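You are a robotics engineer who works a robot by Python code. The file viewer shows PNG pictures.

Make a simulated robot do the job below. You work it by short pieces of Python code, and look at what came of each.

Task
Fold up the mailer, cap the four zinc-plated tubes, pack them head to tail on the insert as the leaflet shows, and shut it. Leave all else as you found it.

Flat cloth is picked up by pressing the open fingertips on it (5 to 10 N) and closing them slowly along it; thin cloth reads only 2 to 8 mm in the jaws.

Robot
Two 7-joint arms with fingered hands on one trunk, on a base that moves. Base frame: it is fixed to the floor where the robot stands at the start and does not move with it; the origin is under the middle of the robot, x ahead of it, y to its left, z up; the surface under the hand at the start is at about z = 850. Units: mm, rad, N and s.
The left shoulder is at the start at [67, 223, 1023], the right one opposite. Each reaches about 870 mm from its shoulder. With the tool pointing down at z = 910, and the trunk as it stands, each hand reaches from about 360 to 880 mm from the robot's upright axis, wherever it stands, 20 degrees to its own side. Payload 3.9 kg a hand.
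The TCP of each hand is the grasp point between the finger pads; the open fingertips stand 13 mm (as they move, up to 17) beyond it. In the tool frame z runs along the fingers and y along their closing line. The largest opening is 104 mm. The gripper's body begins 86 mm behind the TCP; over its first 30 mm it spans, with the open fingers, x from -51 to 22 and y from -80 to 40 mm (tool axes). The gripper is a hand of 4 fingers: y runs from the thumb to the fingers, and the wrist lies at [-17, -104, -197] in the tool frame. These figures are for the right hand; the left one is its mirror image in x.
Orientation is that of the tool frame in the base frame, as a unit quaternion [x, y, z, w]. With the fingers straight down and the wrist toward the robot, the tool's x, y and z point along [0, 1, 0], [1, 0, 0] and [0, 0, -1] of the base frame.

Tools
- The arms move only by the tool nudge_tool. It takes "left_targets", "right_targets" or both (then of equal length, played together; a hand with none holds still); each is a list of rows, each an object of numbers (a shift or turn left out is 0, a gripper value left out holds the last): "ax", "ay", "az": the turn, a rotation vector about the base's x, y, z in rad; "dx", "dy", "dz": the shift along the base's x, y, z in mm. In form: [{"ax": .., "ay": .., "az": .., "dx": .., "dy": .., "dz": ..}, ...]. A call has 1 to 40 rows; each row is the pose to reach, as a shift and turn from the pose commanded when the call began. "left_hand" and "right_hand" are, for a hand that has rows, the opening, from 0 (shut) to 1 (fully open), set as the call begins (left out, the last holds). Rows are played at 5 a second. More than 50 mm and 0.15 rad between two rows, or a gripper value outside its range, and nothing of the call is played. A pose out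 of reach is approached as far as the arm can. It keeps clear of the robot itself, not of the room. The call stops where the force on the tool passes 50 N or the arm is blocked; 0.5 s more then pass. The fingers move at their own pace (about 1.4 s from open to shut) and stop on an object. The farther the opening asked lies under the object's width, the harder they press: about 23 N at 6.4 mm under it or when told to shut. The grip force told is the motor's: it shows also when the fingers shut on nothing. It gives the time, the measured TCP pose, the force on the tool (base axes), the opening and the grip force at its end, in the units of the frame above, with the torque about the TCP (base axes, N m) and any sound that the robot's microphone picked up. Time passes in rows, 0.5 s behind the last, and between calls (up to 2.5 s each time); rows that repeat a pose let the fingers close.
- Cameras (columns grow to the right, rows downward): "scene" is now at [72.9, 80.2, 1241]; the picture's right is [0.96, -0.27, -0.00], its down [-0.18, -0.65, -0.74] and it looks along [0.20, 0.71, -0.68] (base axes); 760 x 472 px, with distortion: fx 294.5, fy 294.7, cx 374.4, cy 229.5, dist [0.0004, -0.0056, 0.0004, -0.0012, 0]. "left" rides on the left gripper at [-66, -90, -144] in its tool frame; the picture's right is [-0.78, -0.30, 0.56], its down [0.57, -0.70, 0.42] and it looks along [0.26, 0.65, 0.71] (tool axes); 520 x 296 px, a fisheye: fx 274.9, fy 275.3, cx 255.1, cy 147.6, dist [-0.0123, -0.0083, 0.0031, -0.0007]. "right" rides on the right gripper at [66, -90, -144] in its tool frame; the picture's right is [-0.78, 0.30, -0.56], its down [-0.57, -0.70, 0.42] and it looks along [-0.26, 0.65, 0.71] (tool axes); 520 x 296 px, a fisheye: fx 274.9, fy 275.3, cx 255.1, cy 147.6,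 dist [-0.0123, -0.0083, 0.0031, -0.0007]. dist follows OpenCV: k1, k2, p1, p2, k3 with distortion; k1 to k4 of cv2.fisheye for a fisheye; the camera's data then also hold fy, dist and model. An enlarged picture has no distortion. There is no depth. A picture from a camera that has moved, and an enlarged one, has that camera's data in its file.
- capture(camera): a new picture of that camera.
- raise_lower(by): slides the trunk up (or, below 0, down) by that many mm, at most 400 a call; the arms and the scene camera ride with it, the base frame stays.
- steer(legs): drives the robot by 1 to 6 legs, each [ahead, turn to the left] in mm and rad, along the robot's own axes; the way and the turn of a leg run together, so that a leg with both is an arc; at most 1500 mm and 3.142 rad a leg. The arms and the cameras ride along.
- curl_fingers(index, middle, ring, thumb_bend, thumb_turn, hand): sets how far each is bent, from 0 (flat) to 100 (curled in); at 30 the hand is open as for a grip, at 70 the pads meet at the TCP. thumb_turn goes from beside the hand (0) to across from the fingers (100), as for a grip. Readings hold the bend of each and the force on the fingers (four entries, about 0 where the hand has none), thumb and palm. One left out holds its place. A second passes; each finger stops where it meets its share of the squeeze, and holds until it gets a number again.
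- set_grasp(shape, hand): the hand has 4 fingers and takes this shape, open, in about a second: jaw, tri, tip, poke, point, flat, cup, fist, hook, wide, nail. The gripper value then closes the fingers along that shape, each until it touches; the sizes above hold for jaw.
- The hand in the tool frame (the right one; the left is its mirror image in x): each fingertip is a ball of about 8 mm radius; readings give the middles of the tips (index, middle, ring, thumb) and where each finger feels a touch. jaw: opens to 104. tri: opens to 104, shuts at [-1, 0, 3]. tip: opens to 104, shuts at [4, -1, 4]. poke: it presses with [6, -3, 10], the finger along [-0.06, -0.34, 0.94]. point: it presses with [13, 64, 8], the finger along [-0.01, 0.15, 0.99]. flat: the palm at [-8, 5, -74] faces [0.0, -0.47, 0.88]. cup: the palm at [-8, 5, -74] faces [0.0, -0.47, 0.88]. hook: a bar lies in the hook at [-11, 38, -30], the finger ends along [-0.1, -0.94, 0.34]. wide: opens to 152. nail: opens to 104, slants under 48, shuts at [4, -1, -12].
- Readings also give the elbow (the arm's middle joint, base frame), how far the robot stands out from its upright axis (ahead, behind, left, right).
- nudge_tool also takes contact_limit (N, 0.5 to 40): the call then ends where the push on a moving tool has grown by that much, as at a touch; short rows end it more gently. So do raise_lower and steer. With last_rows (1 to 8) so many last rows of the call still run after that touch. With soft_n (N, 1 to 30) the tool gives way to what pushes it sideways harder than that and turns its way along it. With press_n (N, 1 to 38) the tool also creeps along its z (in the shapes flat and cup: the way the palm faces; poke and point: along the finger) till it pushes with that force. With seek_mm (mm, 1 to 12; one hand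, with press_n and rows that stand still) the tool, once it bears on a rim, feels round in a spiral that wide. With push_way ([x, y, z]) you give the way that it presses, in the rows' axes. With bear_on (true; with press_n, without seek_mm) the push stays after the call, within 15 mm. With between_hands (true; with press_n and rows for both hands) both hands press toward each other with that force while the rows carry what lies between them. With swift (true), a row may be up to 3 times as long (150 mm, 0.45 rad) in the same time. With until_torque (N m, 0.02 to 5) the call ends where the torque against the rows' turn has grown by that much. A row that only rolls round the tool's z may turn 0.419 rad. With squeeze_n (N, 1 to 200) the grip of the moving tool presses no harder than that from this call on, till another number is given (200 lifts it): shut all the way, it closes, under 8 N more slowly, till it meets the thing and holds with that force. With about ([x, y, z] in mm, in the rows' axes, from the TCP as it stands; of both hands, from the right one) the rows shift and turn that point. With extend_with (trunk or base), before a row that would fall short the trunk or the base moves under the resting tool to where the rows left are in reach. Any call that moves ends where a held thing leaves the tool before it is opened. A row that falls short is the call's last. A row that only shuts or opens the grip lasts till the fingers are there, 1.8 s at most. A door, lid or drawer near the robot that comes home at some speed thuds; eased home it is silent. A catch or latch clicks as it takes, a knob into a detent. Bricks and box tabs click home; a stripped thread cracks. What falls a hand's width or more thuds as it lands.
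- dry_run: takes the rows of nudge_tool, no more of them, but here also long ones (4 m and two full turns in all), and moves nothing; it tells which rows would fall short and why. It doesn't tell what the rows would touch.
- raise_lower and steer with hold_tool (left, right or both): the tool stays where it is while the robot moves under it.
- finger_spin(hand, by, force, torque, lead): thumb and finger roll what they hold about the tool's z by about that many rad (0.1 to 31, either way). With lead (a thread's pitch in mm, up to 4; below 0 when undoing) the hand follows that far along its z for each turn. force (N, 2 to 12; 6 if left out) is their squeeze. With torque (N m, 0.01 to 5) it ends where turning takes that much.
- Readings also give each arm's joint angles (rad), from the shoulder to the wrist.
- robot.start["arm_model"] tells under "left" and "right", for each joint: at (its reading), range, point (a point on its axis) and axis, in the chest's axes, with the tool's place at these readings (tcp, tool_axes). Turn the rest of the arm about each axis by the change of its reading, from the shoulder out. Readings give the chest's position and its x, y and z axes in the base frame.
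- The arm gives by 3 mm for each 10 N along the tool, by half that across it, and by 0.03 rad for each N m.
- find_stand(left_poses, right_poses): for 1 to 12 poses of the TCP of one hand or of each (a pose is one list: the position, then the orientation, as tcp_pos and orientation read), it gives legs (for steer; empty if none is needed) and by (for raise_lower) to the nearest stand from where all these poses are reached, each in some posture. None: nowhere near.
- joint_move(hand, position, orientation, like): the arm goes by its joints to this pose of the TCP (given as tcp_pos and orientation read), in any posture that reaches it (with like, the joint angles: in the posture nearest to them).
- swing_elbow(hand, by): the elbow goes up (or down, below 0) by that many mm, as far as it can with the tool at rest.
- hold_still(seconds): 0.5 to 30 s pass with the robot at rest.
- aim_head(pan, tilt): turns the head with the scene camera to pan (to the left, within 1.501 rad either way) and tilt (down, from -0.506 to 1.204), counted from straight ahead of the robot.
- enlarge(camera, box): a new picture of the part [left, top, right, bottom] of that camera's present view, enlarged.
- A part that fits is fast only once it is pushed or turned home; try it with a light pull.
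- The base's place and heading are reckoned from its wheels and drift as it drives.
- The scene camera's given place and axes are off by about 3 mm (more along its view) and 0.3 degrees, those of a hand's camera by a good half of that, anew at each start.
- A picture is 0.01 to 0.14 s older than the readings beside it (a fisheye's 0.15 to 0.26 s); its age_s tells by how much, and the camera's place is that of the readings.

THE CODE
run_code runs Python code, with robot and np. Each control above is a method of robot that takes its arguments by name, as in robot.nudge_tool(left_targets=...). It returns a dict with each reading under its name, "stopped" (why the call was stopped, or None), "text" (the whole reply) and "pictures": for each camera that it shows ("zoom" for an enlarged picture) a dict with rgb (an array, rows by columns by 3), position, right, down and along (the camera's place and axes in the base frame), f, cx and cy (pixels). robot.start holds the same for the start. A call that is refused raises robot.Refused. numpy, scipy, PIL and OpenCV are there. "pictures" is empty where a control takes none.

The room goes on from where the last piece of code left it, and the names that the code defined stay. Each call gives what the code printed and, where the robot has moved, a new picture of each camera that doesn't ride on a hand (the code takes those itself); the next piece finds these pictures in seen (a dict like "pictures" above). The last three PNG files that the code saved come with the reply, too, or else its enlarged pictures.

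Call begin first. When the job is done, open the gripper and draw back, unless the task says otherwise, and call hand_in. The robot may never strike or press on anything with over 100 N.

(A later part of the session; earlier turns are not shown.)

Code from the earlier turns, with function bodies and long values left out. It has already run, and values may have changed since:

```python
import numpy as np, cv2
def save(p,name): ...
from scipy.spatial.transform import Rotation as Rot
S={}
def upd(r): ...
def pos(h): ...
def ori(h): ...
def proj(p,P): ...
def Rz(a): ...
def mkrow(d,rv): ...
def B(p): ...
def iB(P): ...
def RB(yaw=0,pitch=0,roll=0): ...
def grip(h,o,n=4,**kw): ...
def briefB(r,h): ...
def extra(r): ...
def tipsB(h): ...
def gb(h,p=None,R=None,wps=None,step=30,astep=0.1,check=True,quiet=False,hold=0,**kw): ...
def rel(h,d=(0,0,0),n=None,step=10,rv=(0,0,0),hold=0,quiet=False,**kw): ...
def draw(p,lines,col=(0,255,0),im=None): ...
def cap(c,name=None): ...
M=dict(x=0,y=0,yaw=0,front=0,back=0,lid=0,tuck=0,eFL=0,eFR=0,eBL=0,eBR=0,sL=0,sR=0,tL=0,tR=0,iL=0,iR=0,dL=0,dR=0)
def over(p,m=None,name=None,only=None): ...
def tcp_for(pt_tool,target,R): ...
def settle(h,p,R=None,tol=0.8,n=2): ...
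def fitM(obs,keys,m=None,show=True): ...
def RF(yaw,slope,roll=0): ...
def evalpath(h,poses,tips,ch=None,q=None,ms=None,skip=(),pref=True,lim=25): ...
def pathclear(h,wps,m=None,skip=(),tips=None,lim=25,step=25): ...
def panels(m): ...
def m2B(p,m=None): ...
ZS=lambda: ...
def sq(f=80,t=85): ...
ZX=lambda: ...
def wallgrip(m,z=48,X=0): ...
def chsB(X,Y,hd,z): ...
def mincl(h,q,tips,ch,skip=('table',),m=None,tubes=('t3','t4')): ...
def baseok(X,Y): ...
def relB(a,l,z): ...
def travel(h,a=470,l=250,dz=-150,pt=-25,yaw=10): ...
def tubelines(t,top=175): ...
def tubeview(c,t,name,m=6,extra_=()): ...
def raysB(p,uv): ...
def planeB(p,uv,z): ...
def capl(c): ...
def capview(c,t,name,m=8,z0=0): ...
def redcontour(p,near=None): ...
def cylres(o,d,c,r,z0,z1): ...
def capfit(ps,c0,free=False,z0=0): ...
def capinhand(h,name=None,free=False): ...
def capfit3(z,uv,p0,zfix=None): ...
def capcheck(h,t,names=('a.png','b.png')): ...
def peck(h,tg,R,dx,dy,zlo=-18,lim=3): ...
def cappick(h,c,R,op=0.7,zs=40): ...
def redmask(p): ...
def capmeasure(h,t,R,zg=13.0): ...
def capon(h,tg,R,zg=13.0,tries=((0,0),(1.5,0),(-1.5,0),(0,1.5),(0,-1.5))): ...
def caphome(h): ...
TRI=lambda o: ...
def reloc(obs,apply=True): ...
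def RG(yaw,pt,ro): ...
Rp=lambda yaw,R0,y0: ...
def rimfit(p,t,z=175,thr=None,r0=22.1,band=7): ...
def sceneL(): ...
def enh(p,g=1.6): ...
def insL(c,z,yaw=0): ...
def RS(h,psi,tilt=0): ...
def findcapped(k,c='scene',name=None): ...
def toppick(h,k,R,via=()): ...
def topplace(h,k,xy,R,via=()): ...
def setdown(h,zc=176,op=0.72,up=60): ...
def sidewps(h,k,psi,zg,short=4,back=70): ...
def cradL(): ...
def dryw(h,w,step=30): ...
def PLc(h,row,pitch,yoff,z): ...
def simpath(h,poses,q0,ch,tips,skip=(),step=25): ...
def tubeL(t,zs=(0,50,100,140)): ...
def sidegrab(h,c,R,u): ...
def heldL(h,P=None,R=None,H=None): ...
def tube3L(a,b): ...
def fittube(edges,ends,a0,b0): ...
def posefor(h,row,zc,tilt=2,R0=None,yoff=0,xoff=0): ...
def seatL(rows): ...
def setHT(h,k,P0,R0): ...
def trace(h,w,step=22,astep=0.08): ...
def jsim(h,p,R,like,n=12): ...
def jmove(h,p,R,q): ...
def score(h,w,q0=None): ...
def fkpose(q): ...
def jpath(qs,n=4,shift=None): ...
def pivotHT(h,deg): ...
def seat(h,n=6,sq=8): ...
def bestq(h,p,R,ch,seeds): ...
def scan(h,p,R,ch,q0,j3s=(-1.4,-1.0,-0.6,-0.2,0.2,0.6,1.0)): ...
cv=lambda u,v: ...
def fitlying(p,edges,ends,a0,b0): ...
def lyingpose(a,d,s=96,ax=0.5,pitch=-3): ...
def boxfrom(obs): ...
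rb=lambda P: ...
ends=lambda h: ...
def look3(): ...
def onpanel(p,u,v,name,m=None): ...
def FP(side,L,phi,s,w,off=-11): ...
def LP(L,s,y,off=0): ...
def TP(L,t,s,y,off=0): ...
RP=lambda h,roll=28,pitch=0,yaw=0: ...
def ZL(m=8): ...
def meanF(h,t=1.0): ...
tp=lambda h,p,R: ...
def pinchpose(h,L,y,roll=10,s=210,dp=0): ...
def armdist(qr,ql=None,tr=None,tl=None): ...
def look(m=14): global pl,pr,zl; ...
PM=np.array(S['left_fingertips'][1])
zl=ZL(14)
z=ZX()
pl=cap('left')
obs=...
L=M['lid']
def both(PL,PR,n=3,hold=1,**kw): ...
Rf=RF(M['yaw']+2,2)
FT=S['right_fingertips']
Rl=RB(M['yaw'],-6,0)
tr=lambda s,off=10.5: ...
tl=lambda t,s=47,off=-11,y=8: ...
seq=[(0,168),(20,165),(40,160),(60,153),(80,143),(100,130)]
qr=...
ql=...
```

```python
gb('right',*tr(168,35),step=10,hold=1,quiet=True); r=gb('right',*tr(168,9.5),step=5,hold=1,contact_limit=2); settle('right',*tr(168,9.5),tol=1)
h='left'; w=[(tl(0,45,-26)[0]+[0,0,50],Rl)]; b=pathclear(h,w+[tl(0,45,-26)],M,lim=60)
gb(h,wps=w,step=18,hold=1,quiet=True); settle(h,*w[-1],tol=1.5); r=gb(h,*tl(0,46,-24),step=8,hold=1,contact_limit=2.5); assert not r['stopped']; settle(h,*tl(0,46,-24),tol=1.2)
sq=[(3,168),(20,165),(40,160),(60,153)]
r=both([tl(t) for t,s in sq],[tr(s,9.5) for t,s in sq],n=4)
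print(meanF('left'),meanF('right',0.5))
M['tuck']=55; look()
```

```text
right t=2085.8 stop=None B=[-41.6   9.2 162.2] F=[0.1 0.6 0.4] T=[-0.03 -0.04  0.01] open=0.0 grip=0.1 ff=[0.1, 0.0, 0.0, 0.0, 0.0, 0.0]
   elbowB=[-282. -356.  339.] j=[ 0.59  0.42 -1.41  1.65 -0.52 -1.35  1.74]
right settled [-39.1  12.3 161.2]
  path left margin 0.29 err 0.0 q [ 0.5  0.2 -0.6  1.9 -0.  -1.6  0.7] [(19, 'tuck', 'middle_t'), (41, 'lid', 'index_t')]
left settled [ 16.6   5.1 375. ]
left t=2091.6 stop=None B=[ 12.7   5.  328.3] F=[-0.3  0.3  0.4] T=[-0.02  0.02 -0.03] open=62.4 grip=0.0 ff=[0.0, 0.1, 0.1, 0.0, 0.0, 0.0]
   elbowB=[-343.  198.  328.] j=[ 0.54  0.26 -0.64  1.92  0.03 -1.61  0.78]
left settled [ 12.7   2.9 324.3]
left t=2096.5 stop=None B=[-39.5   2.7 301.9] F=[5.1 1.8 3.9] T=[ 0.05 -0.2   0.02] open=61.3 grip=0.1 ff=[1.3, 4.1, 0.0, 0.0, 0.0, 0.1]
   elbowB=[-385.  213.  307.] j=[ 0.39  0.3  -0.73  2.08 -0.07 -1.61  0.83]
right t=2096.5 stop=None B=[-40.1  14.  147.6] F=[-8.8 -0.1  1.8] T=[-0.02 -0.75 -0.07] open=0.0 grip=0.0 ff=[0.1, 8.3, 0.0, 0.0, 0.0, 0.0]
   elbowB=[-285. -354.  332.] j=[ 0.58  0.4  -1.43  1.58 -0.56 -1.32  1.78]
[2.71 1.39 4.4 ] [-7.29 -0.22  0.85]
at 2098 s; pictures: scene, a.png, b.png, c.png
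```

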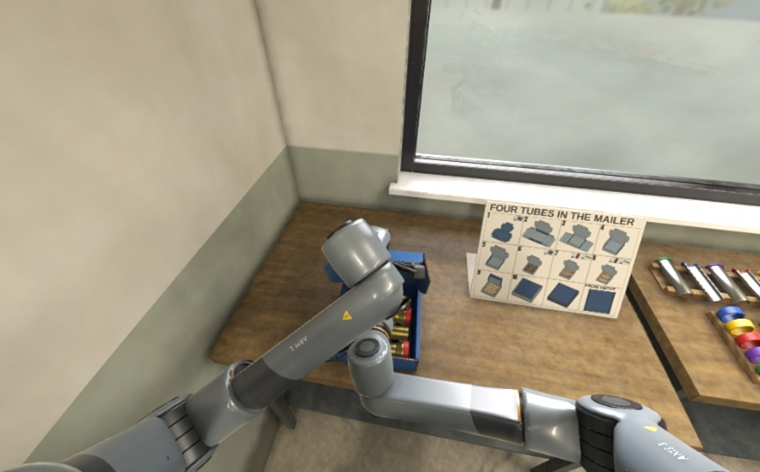

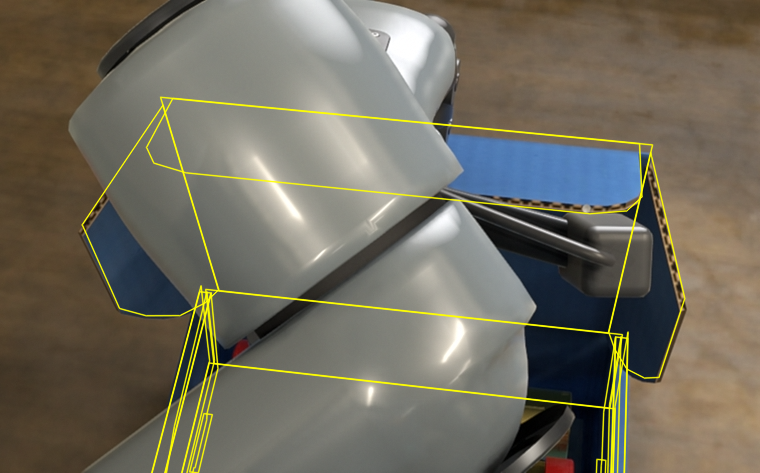

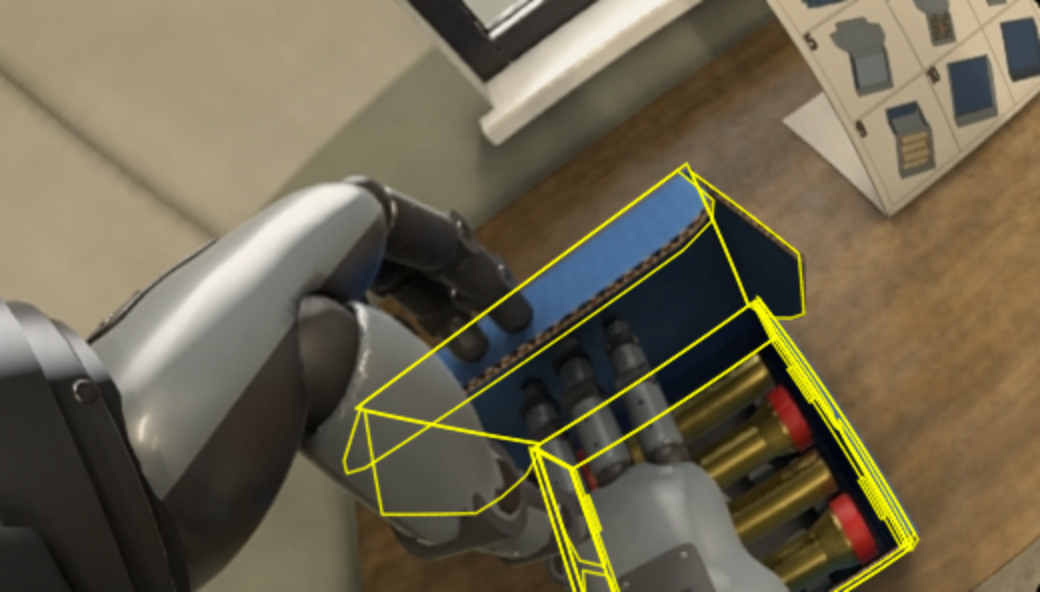

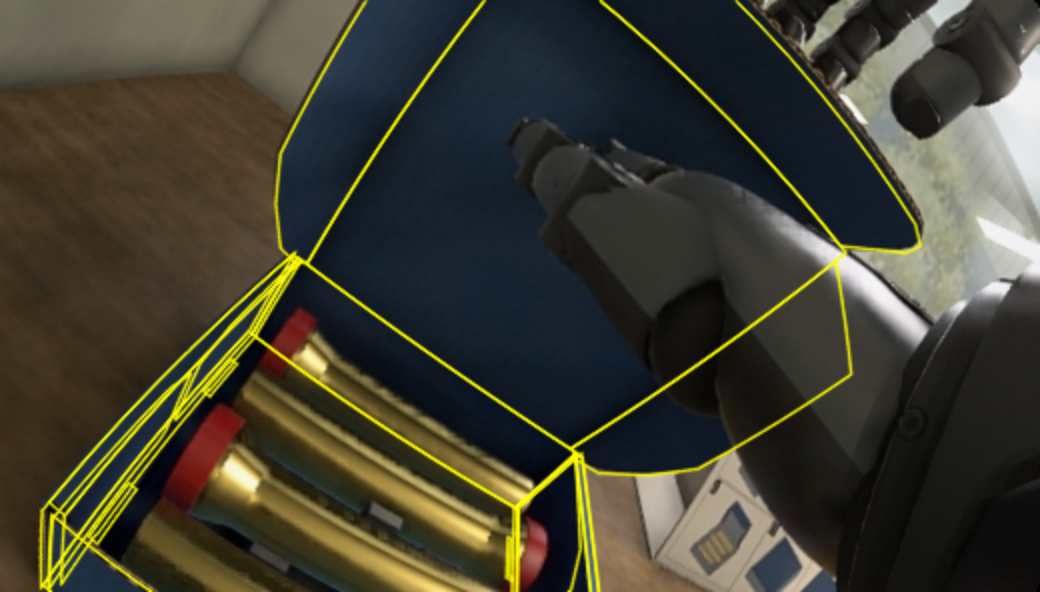

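```python
sq=[(75,146),(90,138),(104,130)]
r=both([tl(t,48) for t,s in sq],[tr(s,9.5) for t,s in sq],n=4)
print(meanF('left'),meanF('right',0.5),S['left_touch'])
M['tuck']=100; look()
```

```text
left t=2101.2 stop=None B=[-45.5   2.2 259.2] F=[-0.8 -1.   2.8] T=[-0.04 -0.1  -0.04] open=61.2 grip=0.0 ff=[3.1, 0.0, 0.0, 0.0, 0.0, 0.0]
   elbowB=[-410.  213.  298.] j=[ 0.31  0.32 -0.77  2.04 -0.1  -1.51  0.86]
right t=2101.2 stop=None B=[-26.5  11.3 124.3] F=[-0.1 -0.2  0. ] T=[-0.02 -0.04 -0.01] open=0.0 grip=0.1 ff=[0.1, 0.3, 0.1, 0.0, 0.0, 0.0]
   elbowB=[-280. -346.  334.] j=[ 0.6   0.38 -1.43  1.5  -0.52 -1.26  1.8 ]
[-1.39 -0.55  2.21] [-0.03  0.19  0.24] [[-8.0, 42.1, 10.8], None, None, None]
at 2103 s; pictures: scene, a.png, b.png, c.png
```

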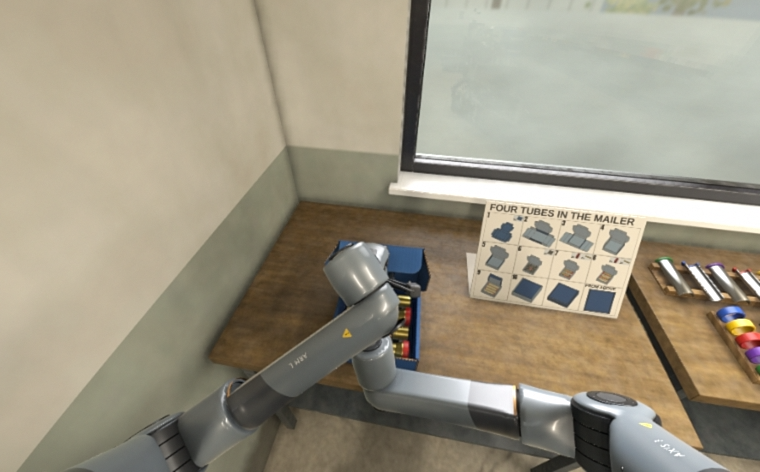

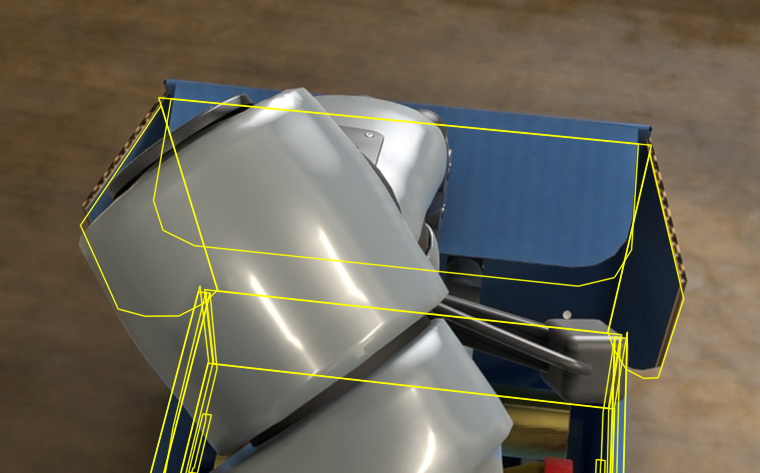

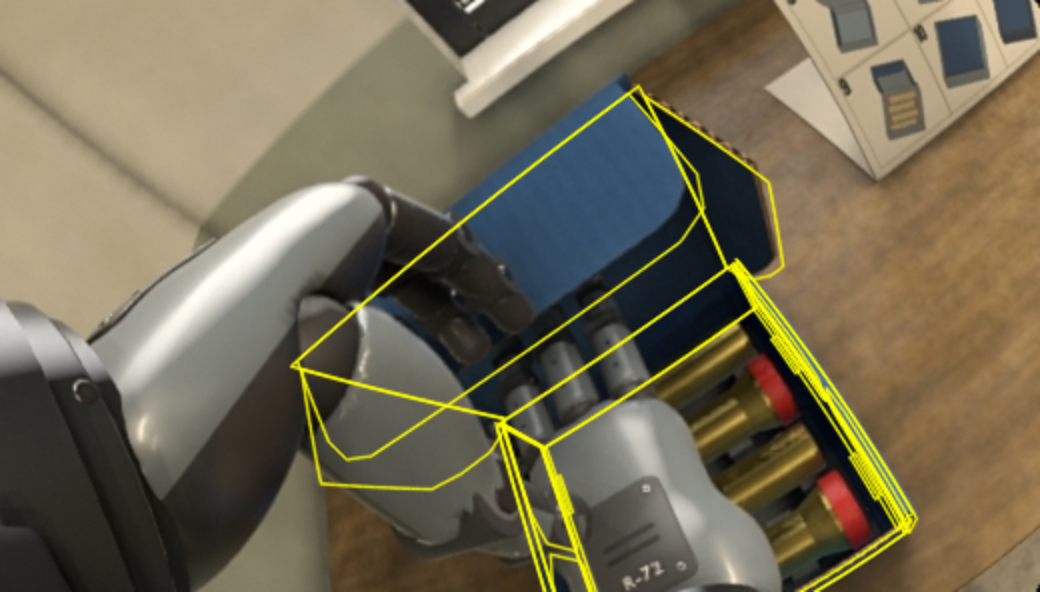

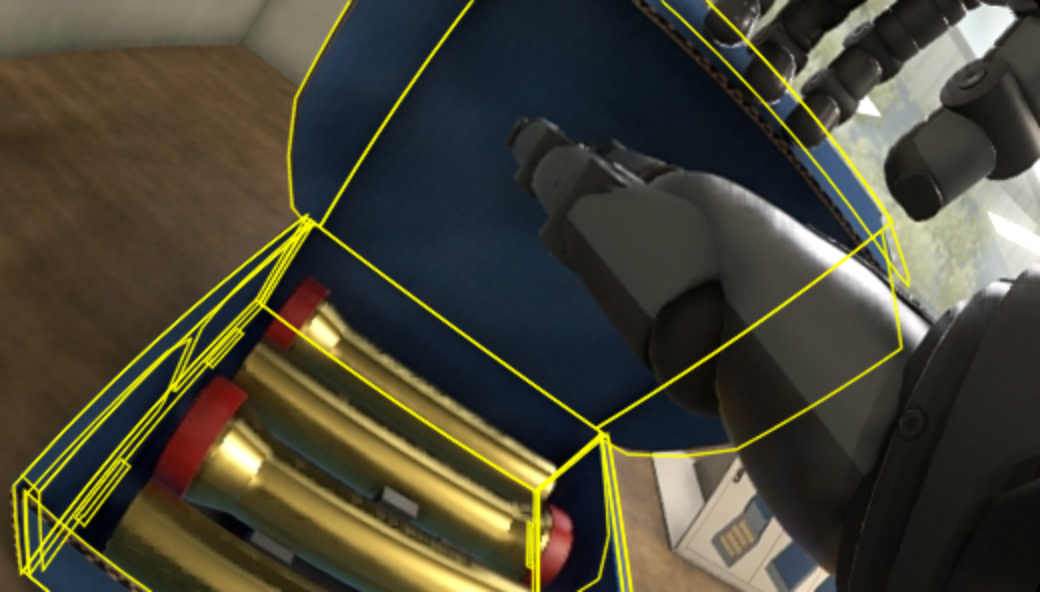

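```python
h='left'; r=gb(h,wps=[tl(88,48),tl(72,48),tl(55,48),(tl(55,48)[0]+[0,10,35],Rl)],step=6,hold=0,quiet=True)
w=[(np.array([-10,185,330.]),RP('left',15,-5))]; pathclear(h,w,dict(M,tuck=75),lim=80); gb(h,wps=w,step=18,hold=1)
M['tuck']=72
r=rel('right',(-70,-5,5),step=12,hold=1)
zl=ZL(14); save(over(zl),'a.png'); z=ZX(); save(over(z),'b.png'); pl=cap('left'); save(cv2.resize(over(pl),None,fx=2,fy=2),'c.png')
```

```text
path left margin 0.34 err 0.0 q [ 0.3  0.5 -0.1  2.1  0.6 -1.5  0.4] [(45, 'tuck', 'middle_t'), (48, 'lid', 'middle_t'), (55, 'dL', 'middle_t')]
left t=2109.0 stop=None B=[-10.6 185.3 331.5] F=[-0.7  0.1 -0.1] T=[ 0.02 -0.02 -0.01] open=62.8 grip=0.0 ff=[0.0, 0.0, 0.0, 0.0, 0.0, 0.1]
   elbowB=[-423.  270.  317.] j=[ 0.26  0.45 -0.08  2.1   0.58 -1.47  0.42]
right t=2110.5 stop=None B=[-99.    6.5 128.1] F=[-0.1 -0.8 -0.1] T=[ 0.01 -0.02 -0.01] open=0.0 grip=0.0 ff=[0.0, 0.0, 0.1, 0.0, 0.1, 0.1]
   elbowB=[-307. -364.  320.] j=[ 0.5   0.41 -1.49  1.67 -0.61 -1.4   1.79]
at 2111 s; pictures: scene, a.png, b.png, c.png
```

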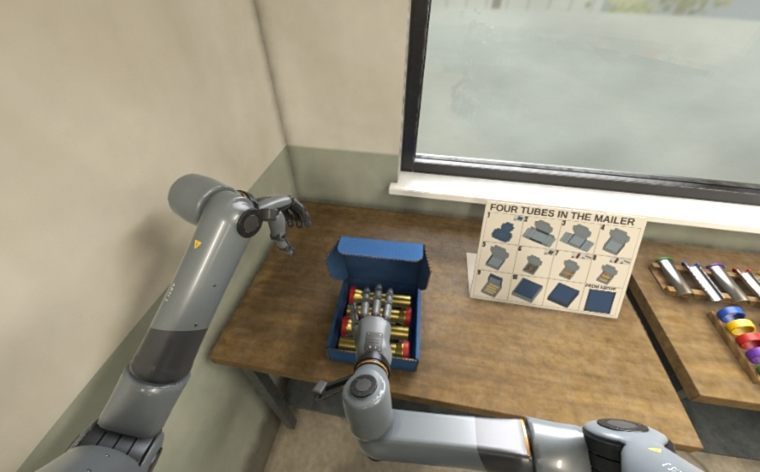

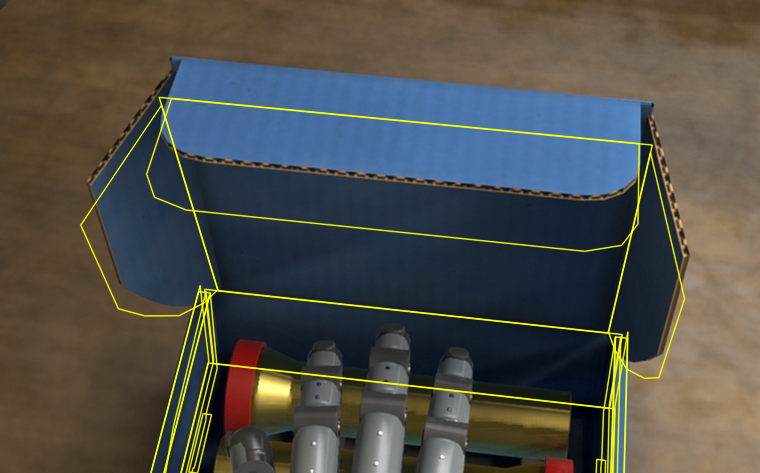

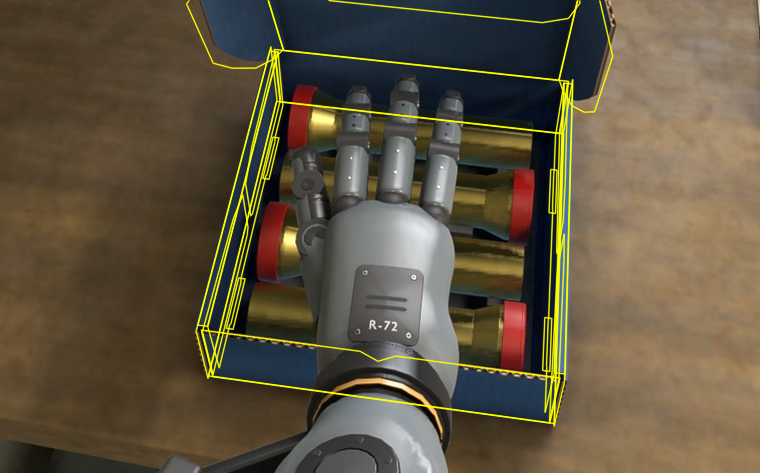

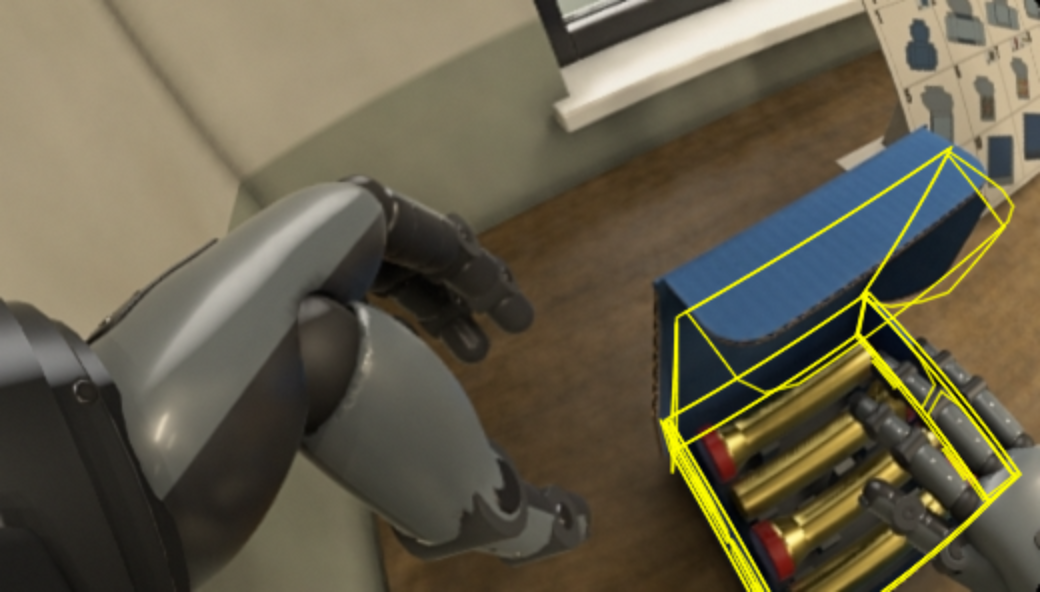

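```python
fitM([(zl,'lid',1,171,59),(zl,'lid',2,653,104),(zl,'dL',5,90,184),(zl,'dR',5,687,256),(zl,'dL',4,120,283),(zl,'dR',4,660,355),(zl,'tuck',3,203,160),(zl,'tuck',4,590,198),(pl,'lid',1,656/2,283/2),(pl,'lid',2,925/2,128/2),(pl,'tuck',3,750/2,343/2)],['lid','dL','dR','tuck'])
h='right'; w=[(np.array([-105,-60,170.]),RB(3,-25,0)),(np.array([-60,-180,240.]),RB(3,-10,15))]; pathclear(h,w,M,lim=80); assert dryw(h,w)
gb(h,wps=w,step=20,hold=1)
upd(robot.set_grasp(shape='jaw',hand=h)); grip(h,0.6,n=5); print(S['right_fingertips'],S['left_fingertips'])
zl=ZL(14); save(over(zl),'a.png'); z=ZX(); save(draw(z,seatL([1,2,3,4]),im=over(z)),'b.png'); pr=cap('right'); save(cv2.resize(over(pr),None,fx=2,fy=2),'c.png')
```

```text
{'lid': 10.2, 'dL': 60.6, 'dR': 71.6, 'tuck': 75.0} res [-2.8 -2.5  0.6 -1.8 -2.1 -1.6 -0.5 -2.6  0.4  4.2 -0.  -0.1 -7.9 -0.3 -2.   1.1 -1.   0.2  1.4 -2.2 10.8 -1.6]
  path right margin 0.18 err 0.0 q [ 0.4  1.3 -1.1  2.3  0.  -1.   1.7] [(6, 'dR', 'middle_t'), (25, 'tuck', 'index_t'), (59, 'lid', 'middle_t')]
every row is in reach
right t=2113.6 stop=None B=[ -56.4 -179.5  241.7] F=[ 0.4  0.3 -0.3] T=[ 0.03 -0.02  0.02] open=0.0 grip=0.1 ff=[0.0, 0.0, 0.1, 0.0, 0.0, 0.0]
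   elbowB=[-343. -551.  472.] j=[ 0.4   1.27 -1.08  2.33  0.01 -0.97  1.75]
[[10.3, 38.7, 3.9], [-11.5, 38.9, 4.1], [-32.8, 38.4, 0.5], [-1.1, -39.2, 2.4]] [[-10.9, 39.3, 4.3], [10.6, 38.9, 4.2], [33.6, 39.6, 0.1], [0.3, -40.1, 3.4]]
at 2116 s; pictures: scene, a.png, b.png, c.png
```

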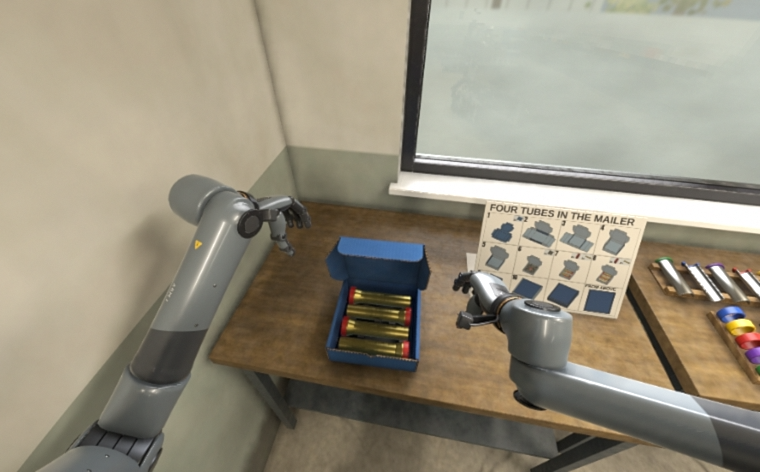

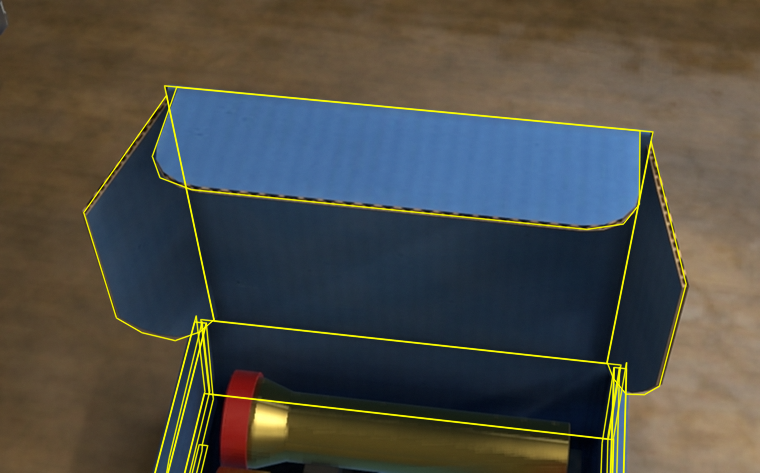

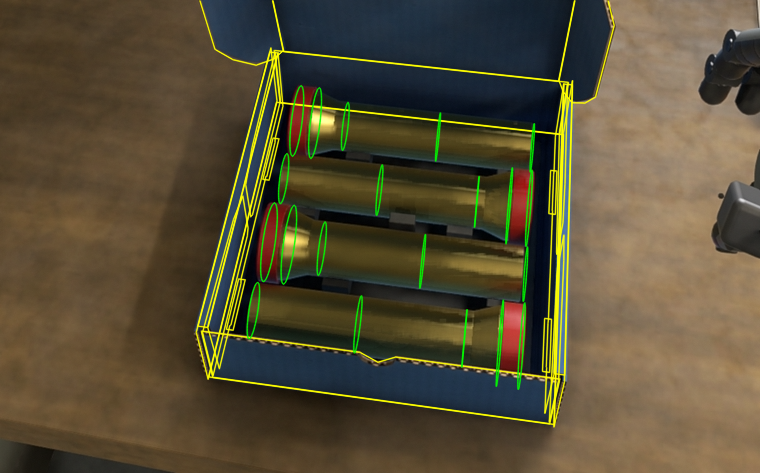

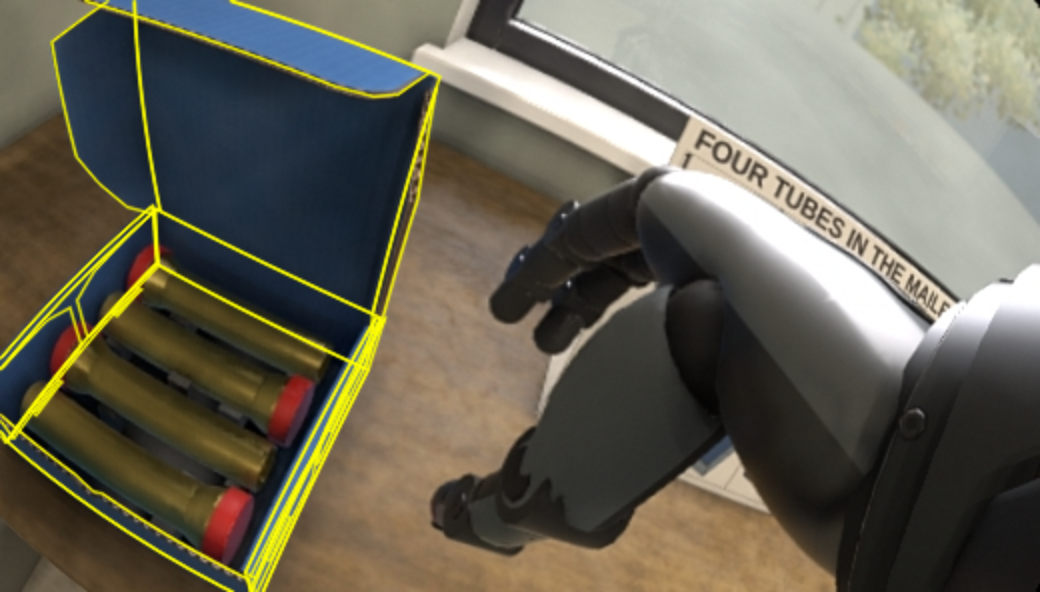

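```python
r=upd(robot.swing_elbow(hand='right',by=-140)); briefB(r,'right')
PT={hh:np.array(S[hh+'_fingertips'][0]) for hh in('left','right')}; L=M['lid']
RQ={hh:Rz(M['yaw'])*RP(hh,25,-3) for hh in('left','right')}
def fq(hh,L,phi,s=172,w=33,off=-8.5): return tp(hh,FP('L' if hh=='left' else 'R',L,phi,s,w,off),RQ[hh])
Ls=[L,25,40,58]
Q={}
for hh,f0 in(('left',M['dL']),('right',M['dR'])):
    Q[hh]=evalpath(hh,[fq(hh,L,f0,off=-22)]+[fq(hh,l,93) for l in Ls],S[hh+'_fingertips'],q=S[hh+'_joint angles'],ms=[M]+[dict(M,lid=l,dL=93,dR=93) for l in Ls],lim=45,pref=False)
print([armdist(a_,b_) for a_,b_ in zip(Q['right'],Q['left'])])
```

```text
right t=2117.9 stop=None B=[ -57.3 -179.7  240.6] F=[-0.5  1.  -0.5] T=[-0.03 -0.    0.03] open=60.9 grip=0.1 ff=[0.0, 0.0, 0.1, 0.0, 0.0, 0.0]
   elbowB=[-439. -479.  330.] j=[-0.06  0.71 -0.56  2.3   0.02 -1.11  1.09]
0 e 0.0 mg 0.6 4 [ 0.2  0.3 -0.1  1.9  0.6 -1.2  0.4] el [-450.  235.  293.] [(12, 'dL', 'index_t'), (30, 'lid', 'index_t')]
1 e 0.0 mg 0.55 4 [ 0.1  0.3 -0.2  2.   0.5 -1.2  0.5] el [-462.  222.  286.] [(-2, 'dL', 'index_t'), (20, 'tuck', 'index'), (21, 'lid', 'index_t')]
2 e 0.0 mg 0.45 4 [-0.   0.3 -0.2  2.1  0.4 -1.2  0.4] el [-506.  218.  280.] [(-2, 'dL', 'index_t'), (16, 'lid', 'index'), (21, 'tuck', 'index')]
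3 e 0.0 mg 0.41 4 [-0.2  0.3 -0.2  2.1  0.4 -1.1  0.4] el [-546.  211.  280.] [(-2, 'dL', 'index_t'), (13, 'lid', 'index_t'), (22, 'tuck', 'index')]
4 e 0.0 mg 0.45 4 [-0.3  0.3 -0.3  2.1  0.4 -1.   0.3] el [-579.  203.  283.] [(-2, 'dL', 'index_t'), (10, 'lid', 'index_t'), (27, 'tuck', 'index')]
0 e 0.0 mg 0.49 4 [ 0.2  0.6 -0.5  2.   0.4 -1.   1. ] el [-367. -447.  328.] [(12, 'dR', 'index_t'), (30, 'lid', 'index_t'), (42, 'tuck', 'index_t')]
1 e 0.0 mg 0.48 4 [ 0.2  0.6 -0.6  2.   0.3 -1.1  1.1] el [-366. -434.  320.] [(-1, 'dR', 'index_t'), (20, 'lid', 'index'), (20, 'tuck', 'index')]
2 e 0.0 mg 0.41 4 [ 0.1  0.6 -0.6  2.1  0.2 -1.   1.1] el [-403. -443.  313.] [(-1, 'dR', 'index_t'), (15, 'lid', 'index'), (21, 'tuck', 'index')]
3 e 0.0 mg 0.4 4 [-0.   0.6 -0.7  2.1  0.1 -1.   1.1] el [-439. -447.  309.] [(-1, 'dR', 'index_t'), (12, 'lid', 'index_t'), (22, 'tuck', 'index')]
4 e 0.0 mg 0.46 4 [-0.1  0.6 -0.7  2.  -0.  -0.8  1.1] el [-472. -443.  305.] [(-1, 'dR', 'index_t'), (10, 'lid', 'index_t'), (26, 'tuck', 'index')]
[(256, 'index_t', 'index_t'), (203, 'index_t', 'index_t'), (203, 'index_t', 'index_t'), (203, 'index_t', 'index_t'), (203, 'index_t', 'index_t')]
at 2118 s; pictures: scene
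```

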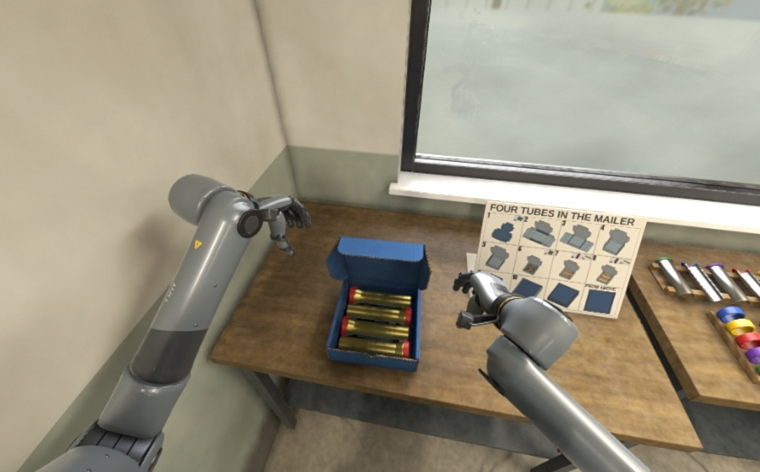

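```python
for hh,f0 in(('left',M['dL']),('right',M['dR'])):
    p,R=fq(hh,L,f0,off=-22); w=[(p+[0,0,45] if hh=='left' else p+[-20,-25,10],R),(p,R)]; pathclear(hh,w,M,lim=30); gb(hh,wps=w,step=14,hold=1,quiet=True); settle(hh,p,R,tol=1)
r=both([fq('left',L,f) for f in(M['dL'],72,83,93)],[fq('right',L,f) for f in(M['dR'],78,86,93)],n=3)
def tipinfo():
    for hh in('left','right'): print(hh,rb(tipsB(hh)[0]),S[hh+'_finger forces'][0],meanF(hh,0.5))
tipinfo(); M.update(dL=93,dR=93); look()
```

```text
path left margin 0.45 err 0.0 q [ 0.2  0.3 -0.1  1.9  0.6 -1.2  0.4] [(12, 'dL', 'index_t'), (27, 'lid', 'index_t')]
left settled [  4.2 156.4 232.2]
  path right margin 0.26 err 0.0 q [ 0.2  0.6 -0.5  2.   0.4 -1.   1. ] [(12, 'dR', 'index_t'), (30, 'lid', 'index_t')]
right settled [  14.6 -137.   233.3]
left t=2127.0 stop=None B=[ -9.6 130.2 232.9] F=[-0.2  4.1  1.3] T=[ 0.02 -0.04  0.14] open=62.9 grip=0.0 ff=[3.6, 0.0, 0.1, 0.0, 0.0, 0.1]
   elbowB=[-462.  224.  285.] j=[ 0.11  0.3  -0.18  1.97  0.48 -1.21  0.45]
right t=2127.0 stop=None B=[   3.9 -114.8  227.6] F=[ 0.  -2.7 -0.3] T=[ 0.    0.01 -0.14] open=61.1 grip=0.0 ff=[2.6, 0.0, 0.0, 0.1, 0.0, 0.1]
   elbowB=[-367. -435.  318.] j=[ 0.2   0.57 -0.58  2.03  0.29 -1.07  1.07]
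left [ 45.  113.7 235. ] 3.6 [-0.68  3.6   0.86]
right [  45.9 -111.9  230.2] 2.6 [ 0.1  -2.12 -0.11]
at 2128 s; pictures: scene, a.png, b.png, c.png
```

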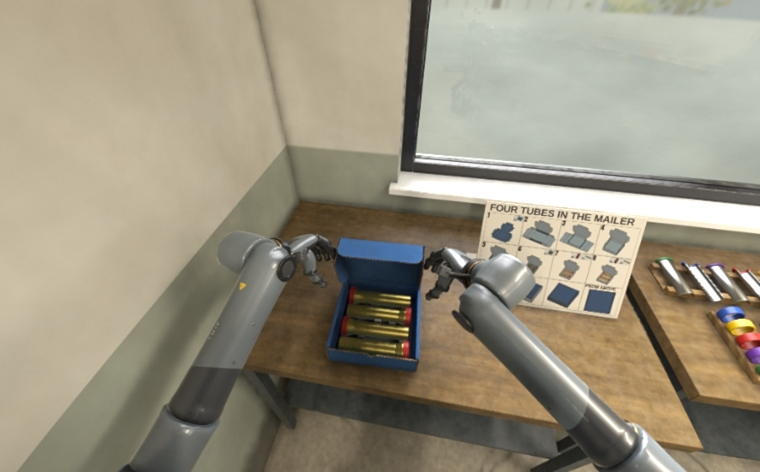

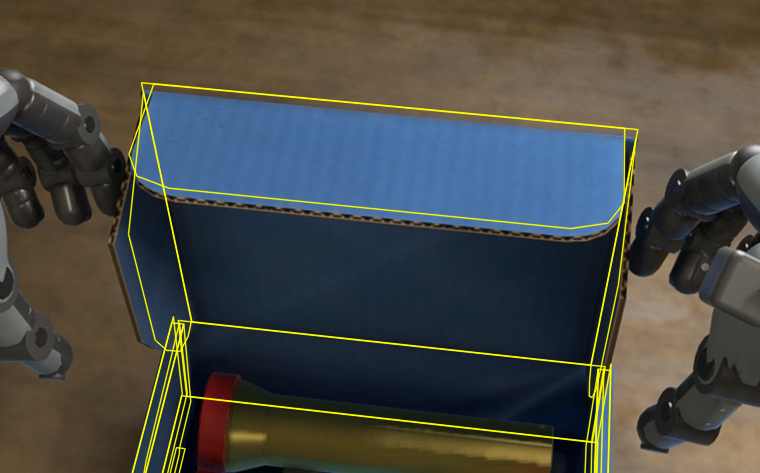

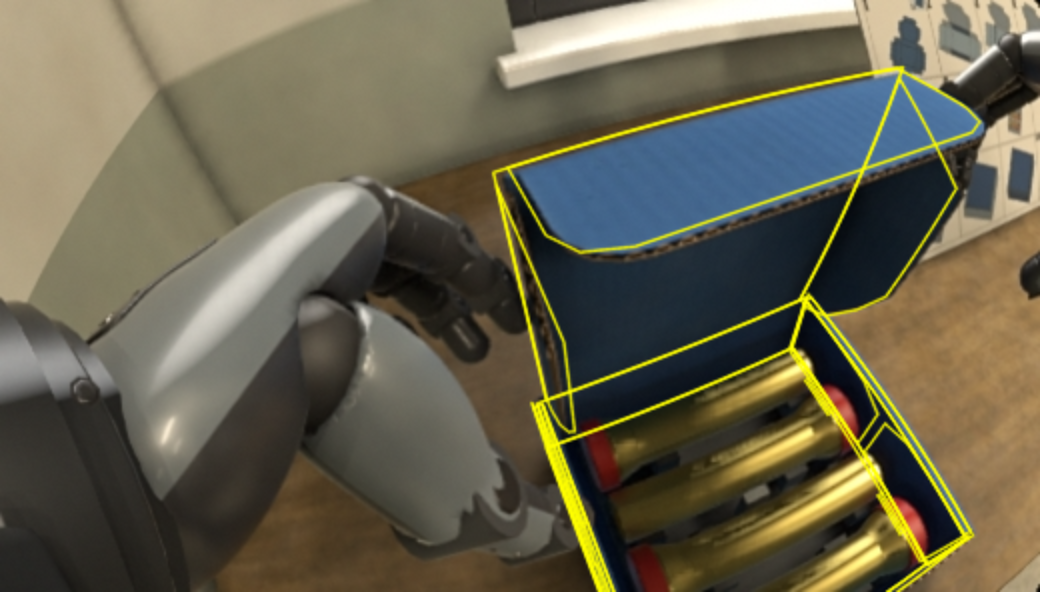

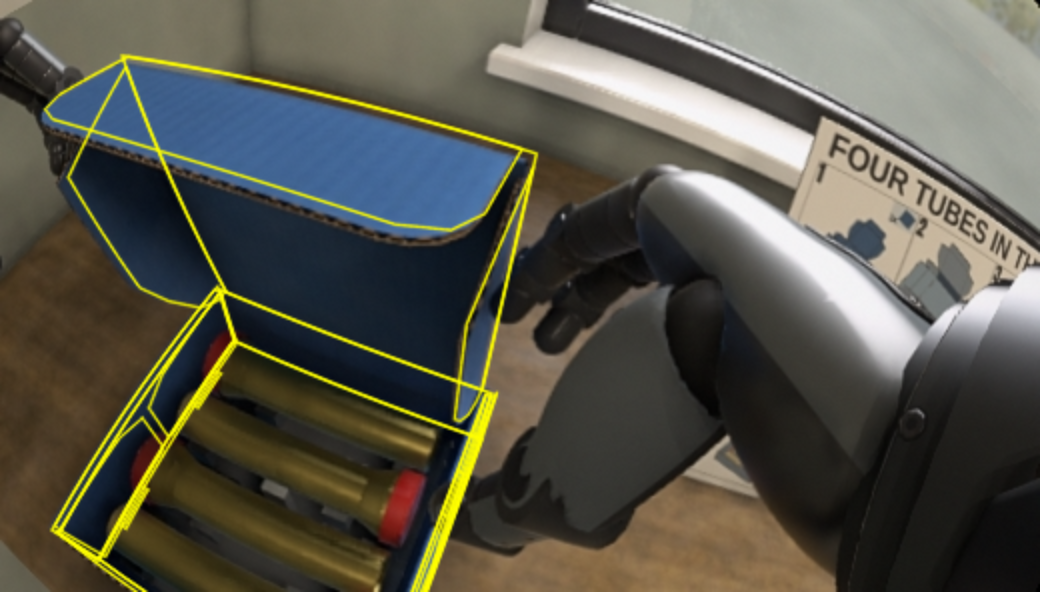

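```python
M['lid']=L=11.5
ey=Rz(M['yaw']).apply([0,1,0])
both([(iB(pos('left'))-ey*5.5,ori('left'))],[(iB(pos('right'))+ey*2.8,ori('right'))],n=3,hold=2); tipinfo()
M.update(dL=92,dR=92); look()
```

```text
left t=2129.0 stop=None B=[ -9.2 125.6 231.5] F=[-0.6  4.3  1.2] T=[0.01 0.01 0.16] open=63.3 grip=0.0 ff=[4.0, 0.0, 0.0, 0.0, 0.0, 0.0]
   elbowB=[-460.  220.  285.] j=[ 0.11  0.29 -0.19  1.98  0.47 -1.21  0.46]
right t=2129.0 stop=None B=[   4.7 -110.6  229.4] F=[ 0.7 -2.9 -0.5] T=[-0.01  0.01 -0.13] open=61.3 grip=0.1 ff=[3.0, 0.0, 0.0, 0.0, 0.0, 0.0]
   elbowB=[-367. -432.  319.] j=[ 0.2   0.56 -0.59  2.03  0.28 -1.08  1.08]
left [ 46.7 109.9 233.5] 4.0 [-0.71  3.99  0.87]
right [  46.9 -108.5  232.7] 3.0 [ 1.17 -3.29  0.29]
at 2130 s; pictures: scene, a.png, b.png, c.png
```

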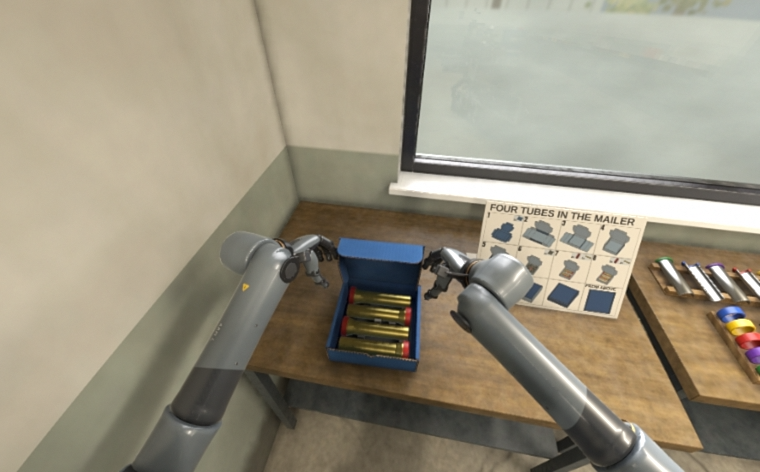

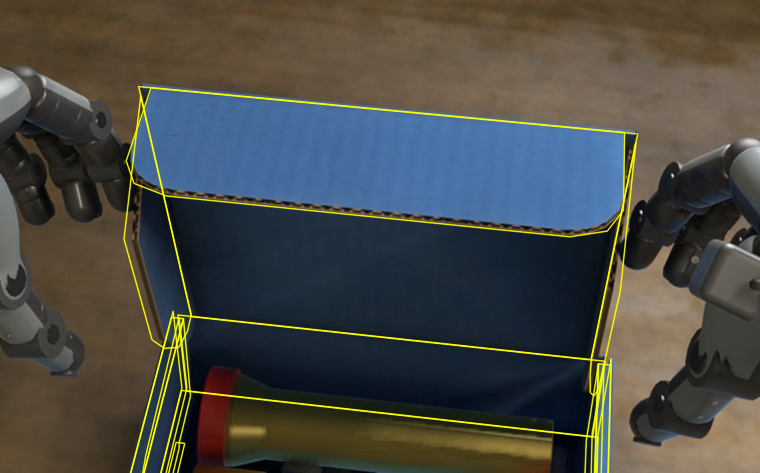

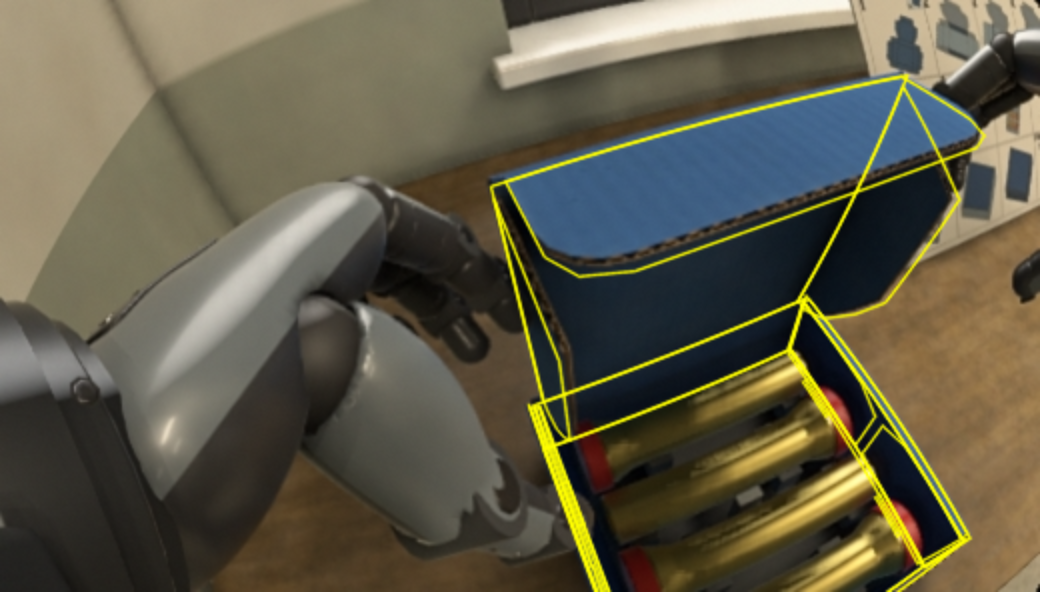

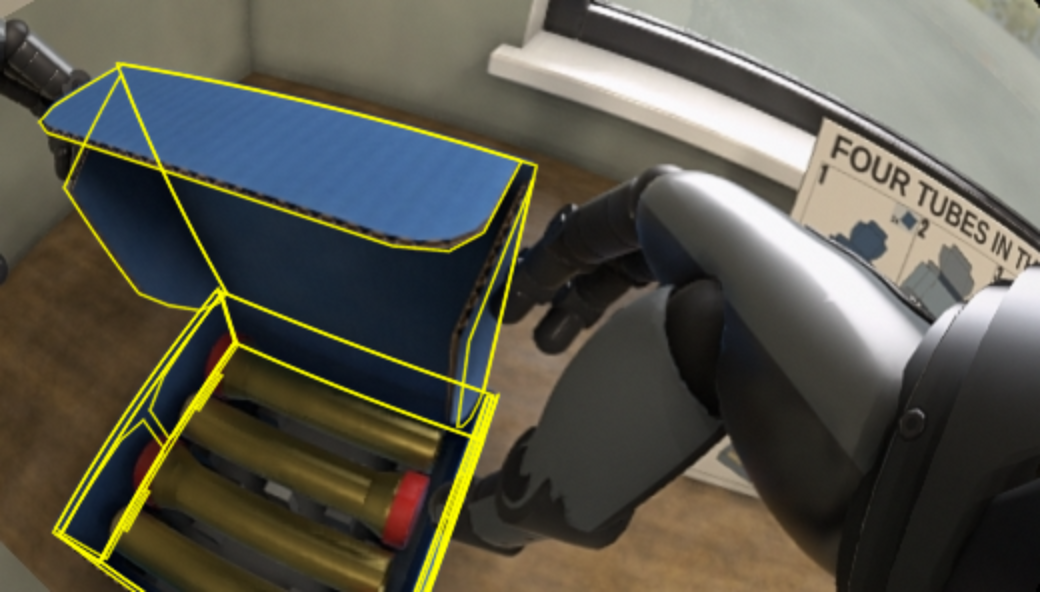

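```python
def hrot(P,deg):
    c=m2B((109.5,0,69)); ax=Rz(M['yaw']).apply([0,-1,0]); return Rot.from_rotvec(ax*np.radians(deg)).apply(np.array(P)-c)+c
def arc(deg,n=4,out=0):
    o={}
    for hh,sg in(('left',1),('right',-1)):
        t=np.array(tipsB(hh)[0]); P=iB(pos(hh)); o[hh]=[(P+hrot(t,deg*k/n)-t+ey*sg*out*k/n,ori(hh)) for k in range(1,n+1)]
    return o['left'],o['right']
print(hrot(m2B((109.5,0,200)),20))
r=both(*arc(22,4),n=3); tipinfo(); M.update(lid=32,dL=95,dR=95); look()
```

```text
[ 54.694  10.311 192.1  ]
left t=2133.1 stop=None B=[-64.7 121.1 196. ] F=[-0.7  3.7  0.7] T=[ 0.03 -0.03  0.11] open=62.0 grip=0.0 ff=[3.1, 0.1, 0.0, 0.0, 0.2, 0.0]
   elbowB=[-526.  213.  279.] j=[-0.09  0.28 -0.23  2.09  0.43 -1.13  0.42]
right t=2133.1 stop=None B=[ -52.3 -113.6  193.7] F=[ 0.6 -3.4  0.6] T=[-0.04 -0.01 -0.11] open=60.8 grip=0.1 ff=[2.3, 0.0, 0.0, 0.1, 0.0, 0.1]
   elbowB=[-423. -440.  308.] j=[ 0.01  0.57 -0.64  2.12  0.13 -1.01  1.1 ]
left [-10.6 106.9 198.2] 3.1 [0.14 2.62 0.42]
right [  -9.4 -108.4  196.1] 2.7 [ 0.17 -2.72  0.72]
at 2134 s; pictures: scene, a.png, b.png, c.png
```

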